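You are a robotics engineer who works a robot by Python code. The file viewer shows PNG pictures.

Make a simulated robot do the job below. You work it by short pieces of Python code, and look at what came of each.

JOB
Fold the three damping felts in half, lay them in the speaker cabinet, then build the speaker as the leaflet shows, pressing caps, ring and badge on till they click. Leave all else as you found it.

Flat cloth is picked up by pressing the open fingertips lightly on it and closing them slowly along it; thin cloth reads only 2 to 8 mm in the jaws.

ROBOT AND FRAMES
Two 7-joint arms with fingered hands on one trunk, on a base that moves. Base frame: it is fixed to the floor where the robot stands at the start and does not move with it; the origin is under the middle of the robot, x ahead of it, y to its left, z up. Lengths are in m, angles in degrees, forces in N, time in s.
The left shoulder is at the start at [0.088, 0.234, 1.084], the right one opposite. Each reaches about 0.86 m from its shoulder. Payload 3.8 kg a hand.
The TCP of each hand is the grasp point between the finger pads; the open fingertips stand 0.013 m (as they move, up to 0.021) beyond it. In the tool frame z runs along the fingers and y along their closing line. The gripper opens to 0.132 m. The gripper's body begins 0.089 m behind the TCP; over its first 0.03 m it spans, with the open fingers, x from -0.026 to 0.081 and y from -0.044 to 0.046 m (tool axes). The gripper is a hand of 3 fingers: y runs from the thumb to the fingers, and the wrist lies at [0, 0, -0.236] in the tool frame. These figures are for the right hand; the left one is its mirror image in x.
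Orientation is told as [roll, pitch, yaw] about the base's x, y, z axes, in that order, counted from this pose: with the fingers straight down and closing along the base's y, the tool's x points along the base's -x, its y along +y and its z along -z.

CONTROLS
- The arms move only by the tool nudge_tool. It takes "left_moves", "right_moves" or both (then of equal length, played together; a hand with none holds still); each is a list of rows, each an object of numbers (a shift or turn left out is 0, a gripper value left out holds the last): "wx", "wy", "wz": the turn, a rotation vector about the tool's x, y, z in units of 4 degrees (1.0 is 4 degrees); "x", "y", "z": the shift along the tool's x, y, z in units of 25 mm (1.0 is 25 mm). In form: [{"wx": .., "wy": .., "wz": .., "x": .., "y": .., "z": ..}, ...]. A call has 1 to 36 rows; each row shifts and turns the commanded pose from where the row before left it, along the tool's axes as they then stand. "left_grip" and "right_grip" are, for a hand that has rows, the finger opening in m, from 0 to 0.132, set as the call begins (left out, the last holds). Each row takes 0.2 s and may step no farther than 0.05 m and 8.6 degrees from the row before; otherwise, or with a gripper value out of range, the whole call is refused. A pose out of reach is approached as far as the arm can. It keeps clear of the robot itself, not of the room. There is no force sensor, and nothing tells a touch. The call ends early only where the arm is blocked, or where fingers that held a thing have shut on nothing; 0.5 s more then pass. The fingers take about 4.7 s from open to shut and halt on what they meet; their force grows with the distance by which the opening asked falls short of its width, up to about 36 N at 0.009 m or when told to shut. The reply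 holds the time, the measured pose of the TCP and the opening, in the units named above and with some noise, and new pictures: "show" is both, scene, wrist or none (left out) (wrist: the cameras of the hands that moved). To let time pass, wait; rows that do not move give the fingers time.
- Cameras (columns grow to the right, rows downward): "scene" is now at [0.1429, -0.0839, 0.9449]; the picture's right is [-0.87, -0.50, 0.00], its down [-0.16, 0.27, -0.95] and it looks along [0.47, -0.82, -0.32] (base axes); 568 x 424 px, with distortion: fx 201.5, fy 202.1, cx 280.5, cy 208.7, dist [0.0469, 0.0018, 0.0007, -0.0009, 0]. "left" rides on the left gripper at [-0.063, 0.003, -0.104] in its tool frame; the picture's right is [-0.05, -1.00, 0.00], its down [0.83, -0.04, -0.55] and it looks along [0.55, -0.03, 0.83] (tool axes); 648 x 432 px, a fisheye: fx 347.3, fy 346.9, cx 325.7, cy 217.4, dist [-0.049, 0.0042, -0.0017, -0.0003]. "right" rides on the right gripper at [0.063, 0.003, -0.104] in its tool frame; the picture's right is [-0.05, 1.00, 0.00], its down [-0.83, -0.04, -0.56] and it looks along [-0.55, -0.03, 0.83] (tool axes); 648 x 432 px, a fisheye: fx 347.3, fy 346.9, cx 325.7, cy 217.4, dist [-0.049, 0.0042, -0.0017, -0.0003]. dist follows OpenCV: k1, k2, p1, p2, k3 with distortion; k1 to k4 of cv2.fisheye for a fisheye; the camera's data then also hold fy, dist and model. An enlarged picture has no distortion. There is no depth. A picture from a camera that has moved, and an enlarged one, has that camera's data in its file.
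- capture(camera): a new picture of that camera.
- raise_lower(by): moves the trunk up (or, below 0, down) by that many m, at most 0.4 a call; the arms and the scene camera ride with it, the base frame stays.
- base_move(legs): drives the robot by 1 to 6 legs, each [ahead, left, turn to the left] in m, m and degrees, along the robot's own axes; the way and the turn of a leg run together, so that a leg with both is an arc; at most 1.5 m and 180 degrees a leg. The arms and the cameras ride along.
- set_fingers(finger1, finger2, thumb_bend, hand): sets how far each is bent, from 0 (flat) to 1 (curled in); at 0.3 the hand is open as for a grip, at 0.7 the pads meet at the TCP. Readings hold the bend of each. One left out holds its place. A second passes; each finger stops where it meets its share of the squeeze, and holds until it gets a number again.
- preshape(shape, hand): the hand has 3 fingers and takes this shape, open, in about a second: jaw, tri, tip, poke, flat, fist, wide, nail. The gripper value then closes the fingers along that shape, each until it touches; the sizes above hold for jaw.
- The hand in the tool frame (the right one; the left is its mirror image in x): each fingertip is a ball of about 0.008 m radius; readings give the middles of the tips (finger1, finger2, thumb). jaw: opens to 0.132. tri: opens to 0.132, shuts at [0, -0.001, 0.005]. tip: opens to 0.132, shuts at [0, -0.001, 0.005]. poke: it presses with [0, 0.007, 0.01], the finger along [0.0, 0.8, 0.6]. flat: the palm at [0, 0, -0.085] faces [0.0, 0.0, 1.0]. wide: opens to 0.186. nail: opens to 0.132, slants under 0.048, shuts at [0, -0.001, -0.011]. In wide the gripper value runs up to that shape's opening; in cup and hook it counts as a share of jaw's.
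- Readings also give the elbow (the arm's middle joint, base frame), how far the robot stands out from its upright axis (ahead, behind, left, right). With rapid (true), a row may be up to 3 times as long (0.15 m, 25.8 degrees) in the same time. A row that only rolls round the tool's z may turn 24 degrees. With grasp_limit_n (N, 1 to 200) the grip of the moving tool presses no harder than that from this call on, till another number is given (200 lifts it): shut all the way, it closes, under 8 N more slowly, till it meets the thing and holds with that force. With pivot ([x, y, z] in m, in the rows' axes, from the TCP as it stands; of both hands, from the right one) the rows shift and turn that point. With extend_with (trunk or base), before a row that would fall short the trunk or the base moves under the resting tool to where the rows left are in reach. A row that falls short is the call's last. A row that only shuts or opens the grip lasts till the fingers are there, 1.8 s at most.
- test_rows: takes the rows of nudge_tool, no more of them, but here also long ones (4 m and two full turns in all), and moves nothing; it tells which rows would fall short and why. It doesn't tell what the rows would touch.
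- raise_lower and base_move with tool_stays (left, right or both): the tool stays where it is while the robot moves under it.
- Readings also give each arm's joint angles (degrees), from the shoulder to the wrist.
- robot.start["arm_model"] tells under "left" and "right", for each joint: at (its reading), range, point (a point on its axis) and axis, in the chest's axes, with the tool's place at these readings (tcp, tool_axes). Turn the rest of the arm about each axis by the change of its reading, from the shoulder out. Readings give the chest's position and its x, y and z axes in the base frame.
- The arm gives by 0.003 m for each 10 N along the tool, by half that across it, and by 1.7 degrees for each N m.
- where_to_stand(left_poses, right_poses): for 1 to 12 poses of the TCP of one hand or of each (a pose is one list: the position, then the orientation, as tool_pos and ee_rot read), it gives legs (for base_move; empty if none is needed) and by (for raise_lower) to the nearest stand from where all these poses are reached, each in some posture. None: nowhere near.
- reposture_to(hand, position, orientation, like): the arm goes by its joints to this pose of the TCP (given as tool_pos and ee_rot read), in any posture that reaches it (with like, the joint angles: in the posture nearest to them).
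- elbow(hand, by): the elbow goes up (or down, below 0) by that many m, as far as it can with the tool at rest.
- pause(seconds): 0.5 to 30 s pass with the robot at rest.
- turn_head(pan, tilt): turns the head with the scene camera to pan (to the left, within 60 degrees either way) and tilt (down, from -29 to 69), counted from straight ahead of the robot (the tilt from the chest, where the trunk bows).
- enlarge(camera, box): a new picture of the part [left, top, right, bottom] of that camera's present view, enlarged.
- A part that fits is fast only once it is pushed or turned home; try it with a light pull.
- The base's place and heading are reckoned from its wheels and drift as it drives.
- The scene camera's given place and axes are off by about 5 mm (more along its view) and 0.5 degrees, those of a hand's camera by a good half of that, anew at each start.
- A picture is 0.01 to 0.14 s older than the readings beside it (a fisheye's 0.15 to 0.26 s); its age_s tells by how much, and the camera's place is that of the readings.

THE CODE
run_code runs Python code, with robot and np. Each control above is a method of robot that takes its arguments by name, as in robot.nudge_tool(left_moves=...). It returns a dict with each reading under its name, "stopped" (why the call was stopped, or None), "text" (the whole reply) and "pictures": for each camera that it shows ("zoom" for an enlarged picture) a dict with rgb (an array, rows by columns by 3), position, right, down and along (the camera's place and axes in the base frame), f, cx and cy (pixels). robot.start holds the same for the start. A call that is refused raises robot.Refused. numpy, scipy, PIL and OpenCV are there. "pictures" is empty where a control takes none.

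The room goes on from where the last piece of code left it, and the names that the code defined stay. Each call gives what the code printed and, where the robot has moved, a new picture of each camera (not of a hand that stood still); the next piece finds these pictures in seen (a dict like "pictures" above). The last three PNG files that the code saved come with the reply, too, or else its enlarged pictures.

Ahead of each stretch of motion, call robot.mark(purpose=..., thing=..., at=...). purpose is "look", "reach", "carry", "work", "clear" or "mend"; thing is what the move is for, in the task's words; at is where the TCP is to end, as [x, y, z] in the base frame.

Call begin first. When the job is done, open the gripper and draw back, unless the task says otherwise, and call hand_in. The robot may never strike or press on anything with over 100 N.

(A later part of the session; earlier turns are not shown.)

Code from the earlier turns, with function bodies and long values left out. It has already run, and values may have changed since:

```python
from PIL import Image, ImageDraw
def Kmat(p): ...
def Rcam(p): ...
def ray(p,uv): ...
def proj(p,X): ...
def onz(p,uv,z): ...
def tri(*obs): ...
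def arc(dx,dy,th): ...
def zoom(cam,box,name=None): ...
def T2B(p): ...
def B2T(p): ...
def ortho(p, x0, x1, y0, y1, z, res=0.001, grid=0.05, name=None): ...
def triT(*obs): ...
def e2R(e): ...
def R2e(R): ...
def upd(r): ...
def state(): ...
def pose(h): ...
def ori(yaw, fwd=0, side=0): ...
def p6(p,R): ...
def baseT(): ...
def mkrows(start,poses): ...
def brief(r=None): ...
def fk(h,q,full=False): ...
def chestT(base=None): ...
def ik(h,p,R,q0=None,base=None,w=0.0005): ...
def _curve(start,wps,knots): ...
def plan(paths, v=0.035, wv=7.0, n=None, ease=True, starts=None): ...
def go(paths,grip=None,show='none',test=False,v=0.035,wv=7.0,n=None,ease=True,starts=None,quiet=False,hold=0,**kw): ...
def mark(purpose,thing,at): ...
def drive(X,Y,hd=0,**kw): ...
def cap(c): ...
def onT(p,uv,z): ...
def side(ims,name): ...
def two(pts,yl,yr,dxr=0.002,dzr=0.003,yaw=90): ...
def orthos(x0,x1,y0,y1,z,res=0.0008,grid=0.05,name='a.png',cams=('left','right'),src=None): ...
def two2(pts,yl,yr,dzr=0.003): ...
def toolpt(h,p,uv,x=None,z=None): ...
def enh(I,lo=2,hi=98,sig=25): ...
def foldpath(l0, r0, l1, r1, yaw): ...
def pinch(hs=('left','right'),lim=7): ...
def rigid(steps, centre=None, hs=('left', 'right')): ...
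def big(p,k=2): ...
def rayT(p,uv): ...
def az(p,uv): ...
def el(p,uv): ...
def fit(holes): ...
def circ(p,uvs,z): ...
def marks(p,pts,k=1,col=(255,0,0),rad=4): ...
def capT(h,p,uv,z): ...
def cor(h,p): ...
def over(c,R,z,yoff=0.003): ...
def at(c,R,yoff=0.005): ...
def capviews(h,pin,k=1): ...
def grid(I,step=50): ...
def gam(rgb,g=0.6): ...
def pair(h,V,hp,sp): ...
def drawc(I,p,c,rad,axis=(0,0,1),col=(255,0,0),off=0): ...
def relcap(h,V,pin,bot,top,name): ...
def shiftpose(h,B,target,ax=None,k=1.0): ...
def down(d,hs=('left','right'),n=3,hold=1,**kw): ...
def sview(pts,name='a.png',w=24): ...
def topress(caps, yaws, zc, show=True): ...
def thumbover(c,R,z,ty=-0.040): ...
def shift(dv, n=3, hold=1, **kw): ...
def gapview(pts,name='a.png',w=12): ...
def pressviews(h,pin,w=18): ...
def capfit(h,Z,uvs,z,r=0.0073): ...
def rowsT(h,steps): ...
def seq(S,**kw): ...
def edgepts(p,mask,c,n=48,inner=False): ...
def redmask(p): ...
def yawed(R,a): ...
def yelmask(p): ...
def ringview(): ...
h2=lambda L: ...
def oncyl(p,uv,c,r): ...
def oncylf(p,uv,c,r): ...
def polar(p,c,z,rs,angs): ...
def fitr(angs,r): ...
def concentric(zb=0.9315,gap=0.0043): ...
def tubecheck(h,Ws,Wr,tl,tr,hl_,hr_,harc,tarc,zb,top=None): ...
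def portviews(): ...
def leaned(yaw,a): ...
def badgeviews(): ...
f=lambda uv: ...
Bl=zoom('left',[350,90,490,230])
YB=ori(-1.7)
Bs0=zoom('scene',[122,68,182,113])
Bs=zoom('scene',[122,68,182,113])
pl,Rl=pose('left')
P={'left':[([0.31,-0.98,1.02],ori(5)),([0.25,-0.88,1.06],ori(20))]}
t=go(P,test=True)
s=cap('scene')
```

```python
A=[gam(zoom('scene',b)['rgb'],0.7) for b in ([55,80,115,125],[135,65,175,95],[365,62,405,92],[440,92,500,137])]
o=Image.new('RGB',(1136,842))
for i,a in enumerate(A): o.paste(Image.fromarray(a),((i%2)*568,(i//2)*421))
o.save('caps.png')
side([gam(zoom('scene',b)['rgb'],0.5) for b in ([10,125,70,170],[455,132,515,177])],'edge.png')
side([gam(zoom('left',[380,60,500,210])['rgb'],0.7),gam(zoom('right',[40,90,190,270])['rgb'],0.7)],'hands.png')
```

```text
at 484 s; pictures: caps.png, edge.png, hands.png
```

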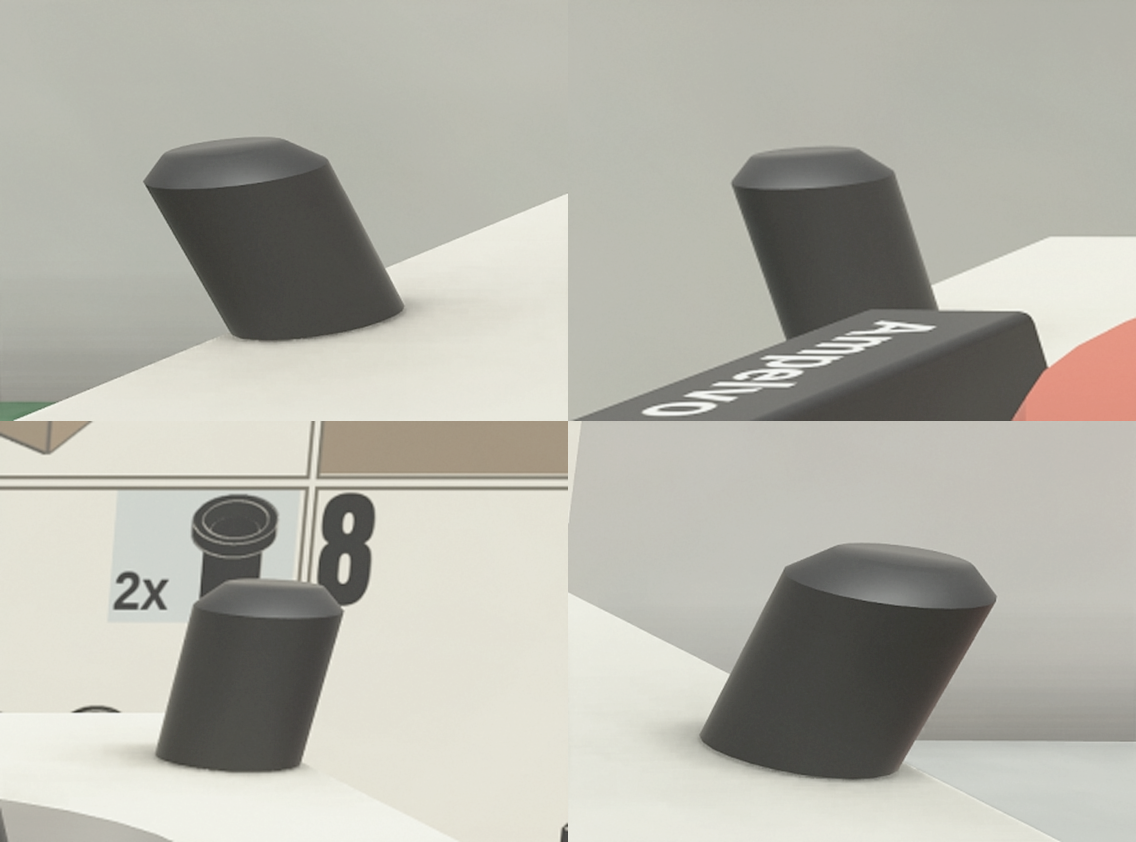

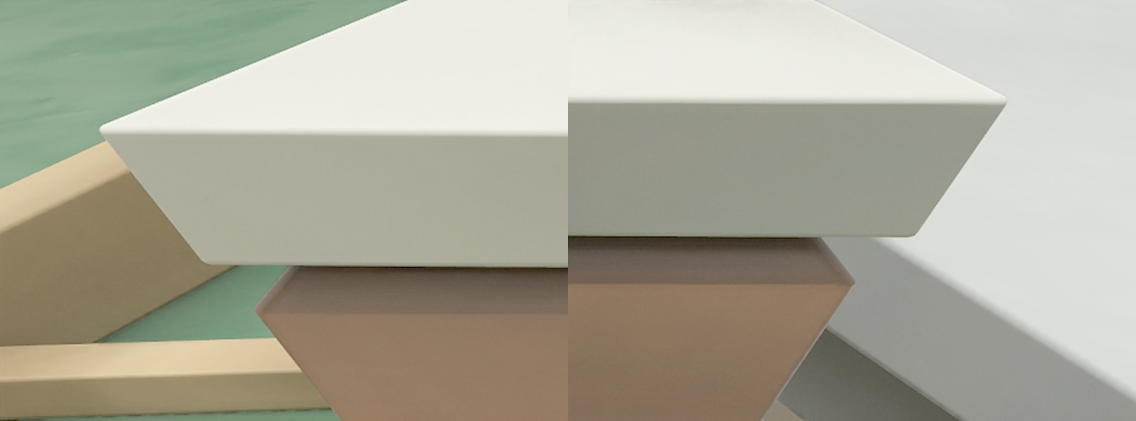

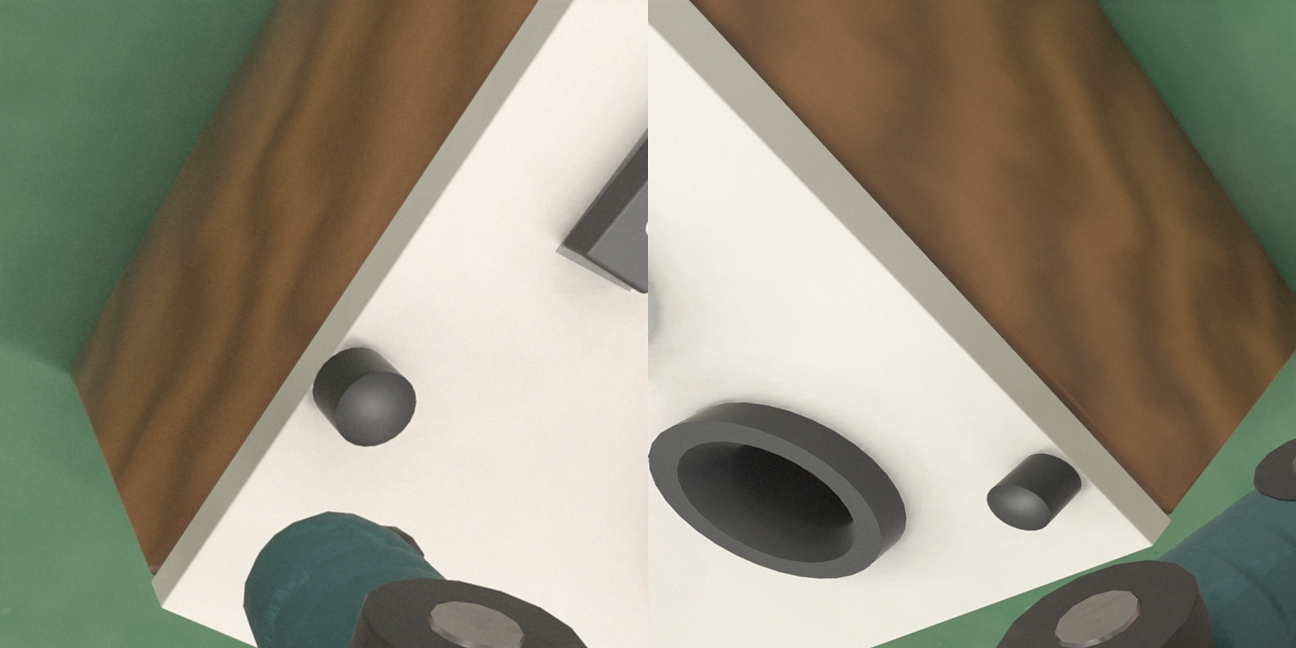

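```python
A=[zoom('scene',b)['rgb'] for b in ([238,22,292,68],[290,22,340,68],[340,22,390,68],[385,22,445,68])]
o=Image.new('RGB',(1136,842))
for i,a in enumerate(A): o.paste(Image.fromarray(a),((i%2)*568,(i//2)*421))
o.save('leaf.png')
G=[zoom('scene',b) for b in ([10,125,70,170],[455,132,515,177])]
def onX(p,uv,X):
    o,v=rayT(p,uv);return (o+v*(X-o[0])/v[0]).round(4)
for g,pts in ((G[0],((102,130),(205,263),(257,313),(560,134),(560,267),(560,314))),(G[1],((1006-568,99),(915-568,236),(853-568,283),(10,103),(10,236),(10,283)))):
    X0=onT(g,pts[0],0.9315)[0];print(X0,[onX(g,uv,X0) for uv in pts])
side([zoom('right',[0,0,140,140])['rgb'],zoom('left',[540,0,648,108])['rgb']],'hands.png')
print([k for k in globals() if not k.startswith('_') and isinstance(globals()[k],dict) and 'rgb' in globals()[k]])
```

```text
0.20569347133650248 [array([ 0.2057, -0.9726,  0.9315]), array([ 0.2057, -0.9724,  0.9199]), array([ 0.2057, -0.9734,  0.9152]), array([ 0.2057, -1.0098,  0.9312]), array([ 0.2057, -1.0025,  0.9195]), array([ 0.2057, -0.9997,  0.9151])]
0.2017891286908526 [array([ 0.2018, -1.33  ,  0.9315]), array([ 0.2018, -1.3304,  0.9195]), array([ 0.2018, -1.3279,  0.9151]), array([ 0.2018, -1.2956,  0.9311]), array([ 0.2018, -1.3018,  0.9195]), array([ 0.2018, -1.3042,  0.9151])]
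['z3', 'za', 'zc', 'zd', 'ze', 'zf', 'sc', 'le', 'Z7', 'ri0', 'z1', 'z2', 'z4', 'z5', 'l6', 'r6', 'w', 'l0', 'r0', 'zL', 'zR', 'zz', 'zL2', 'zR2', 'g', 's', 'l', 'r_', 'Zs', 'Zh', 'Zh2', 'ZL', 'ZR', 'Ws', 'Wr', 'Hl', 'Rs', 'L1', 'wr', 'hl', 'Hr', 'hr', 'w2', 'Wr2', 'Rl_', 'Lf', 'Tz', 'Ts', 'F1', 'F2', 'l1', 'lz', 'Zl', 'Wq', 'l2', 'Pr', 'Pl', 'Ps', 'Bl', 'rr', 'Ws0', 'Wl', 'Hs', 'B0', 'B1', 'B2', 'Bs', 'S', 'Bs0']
at 484 s; pictures: leaf.png, hands.png
```

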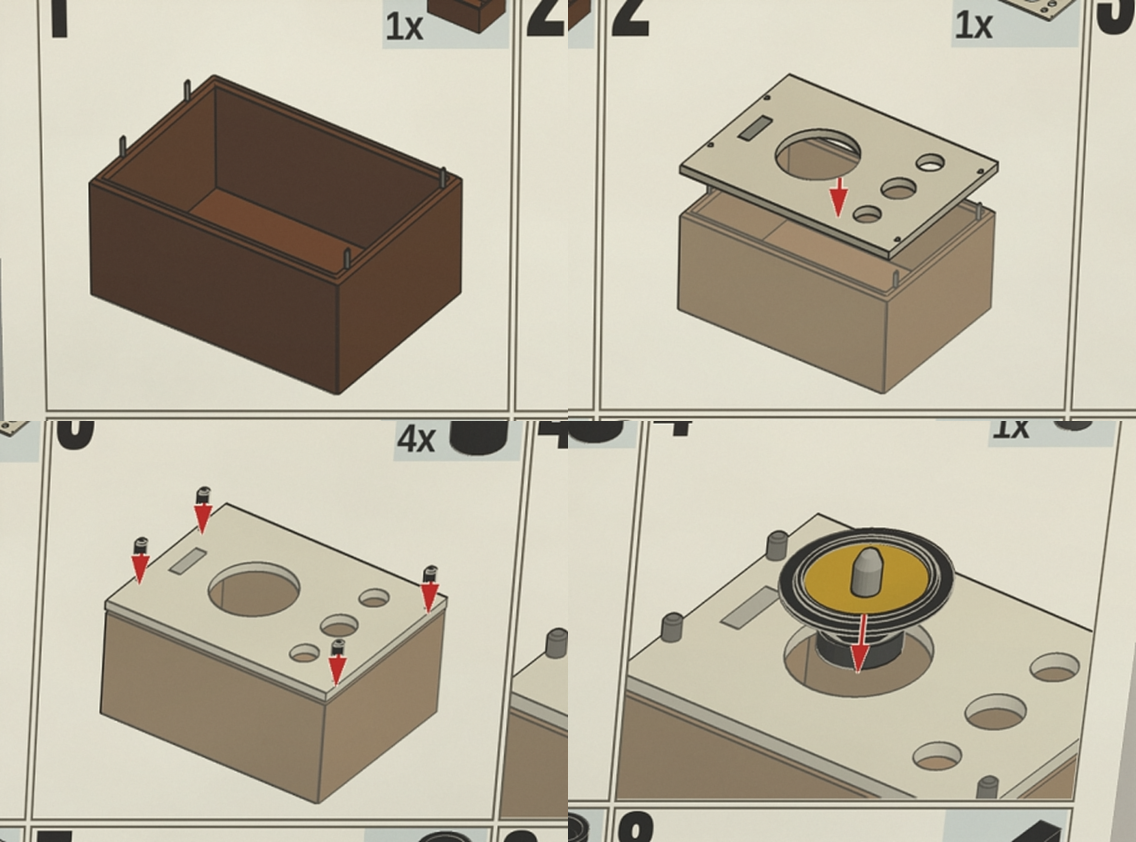

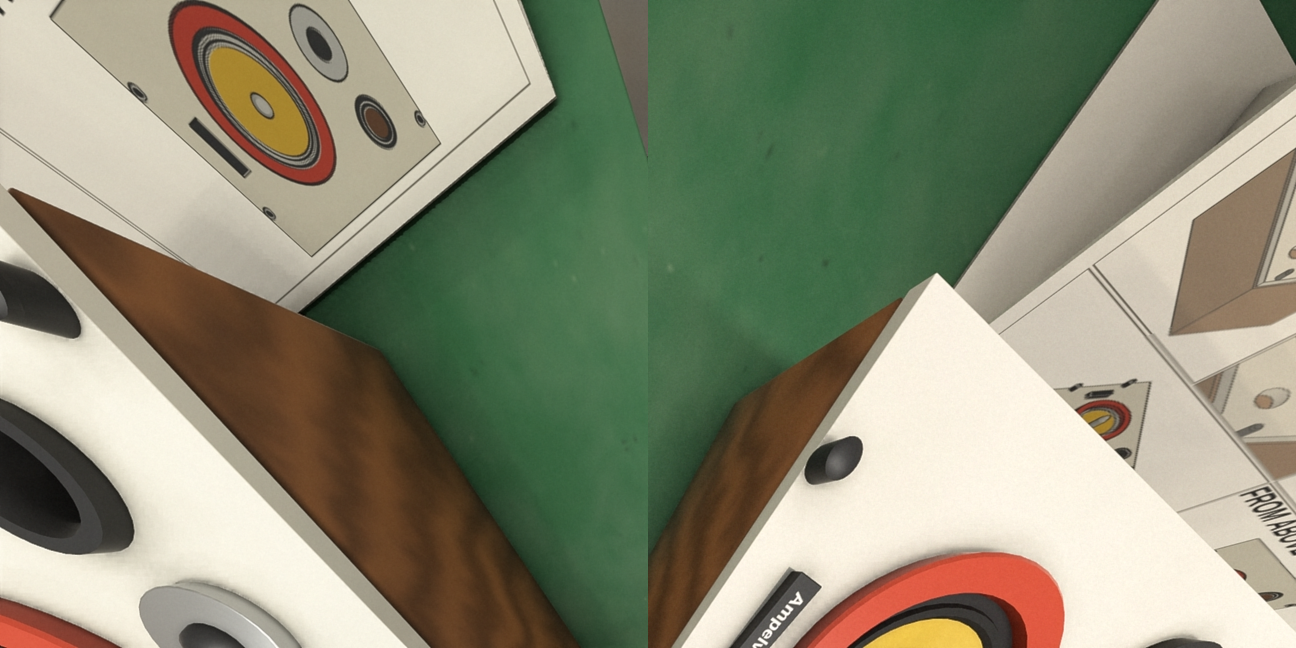

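```python
side([Image.fromarray(zoom('scene',b)['rgb']) for b in ([386,53,410,71],[358,50,378,65],[262,44,282,59])],'leaf.png')
```

```text
at 484 s; pictures: leaf.png
```

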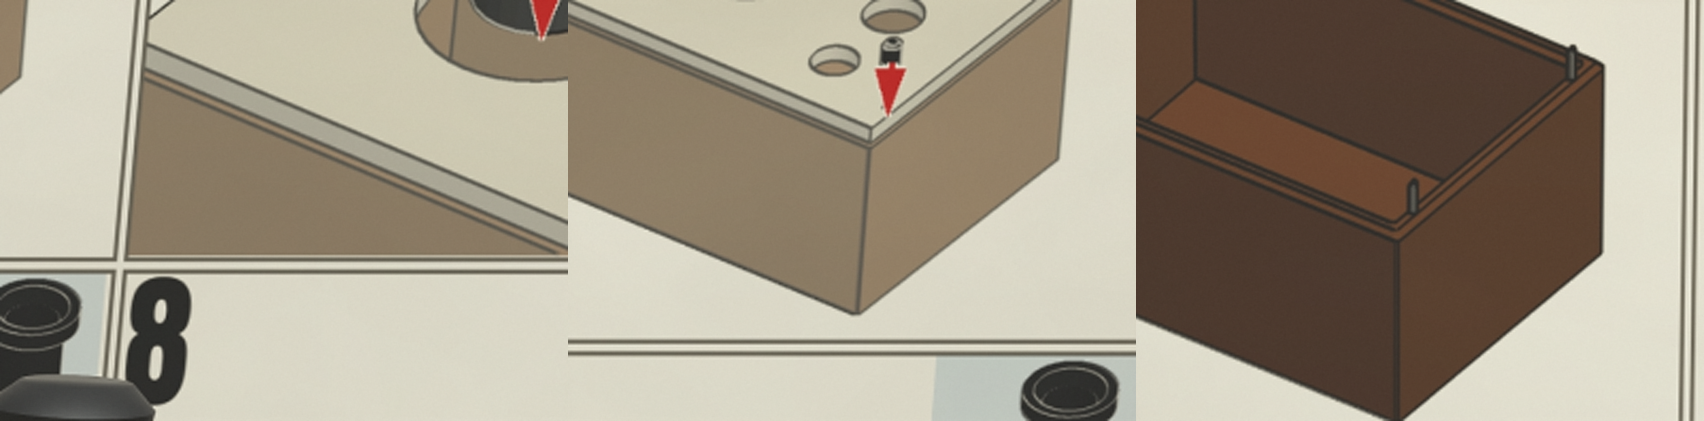

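Request:
hand_in()

```text
Handed in.
```

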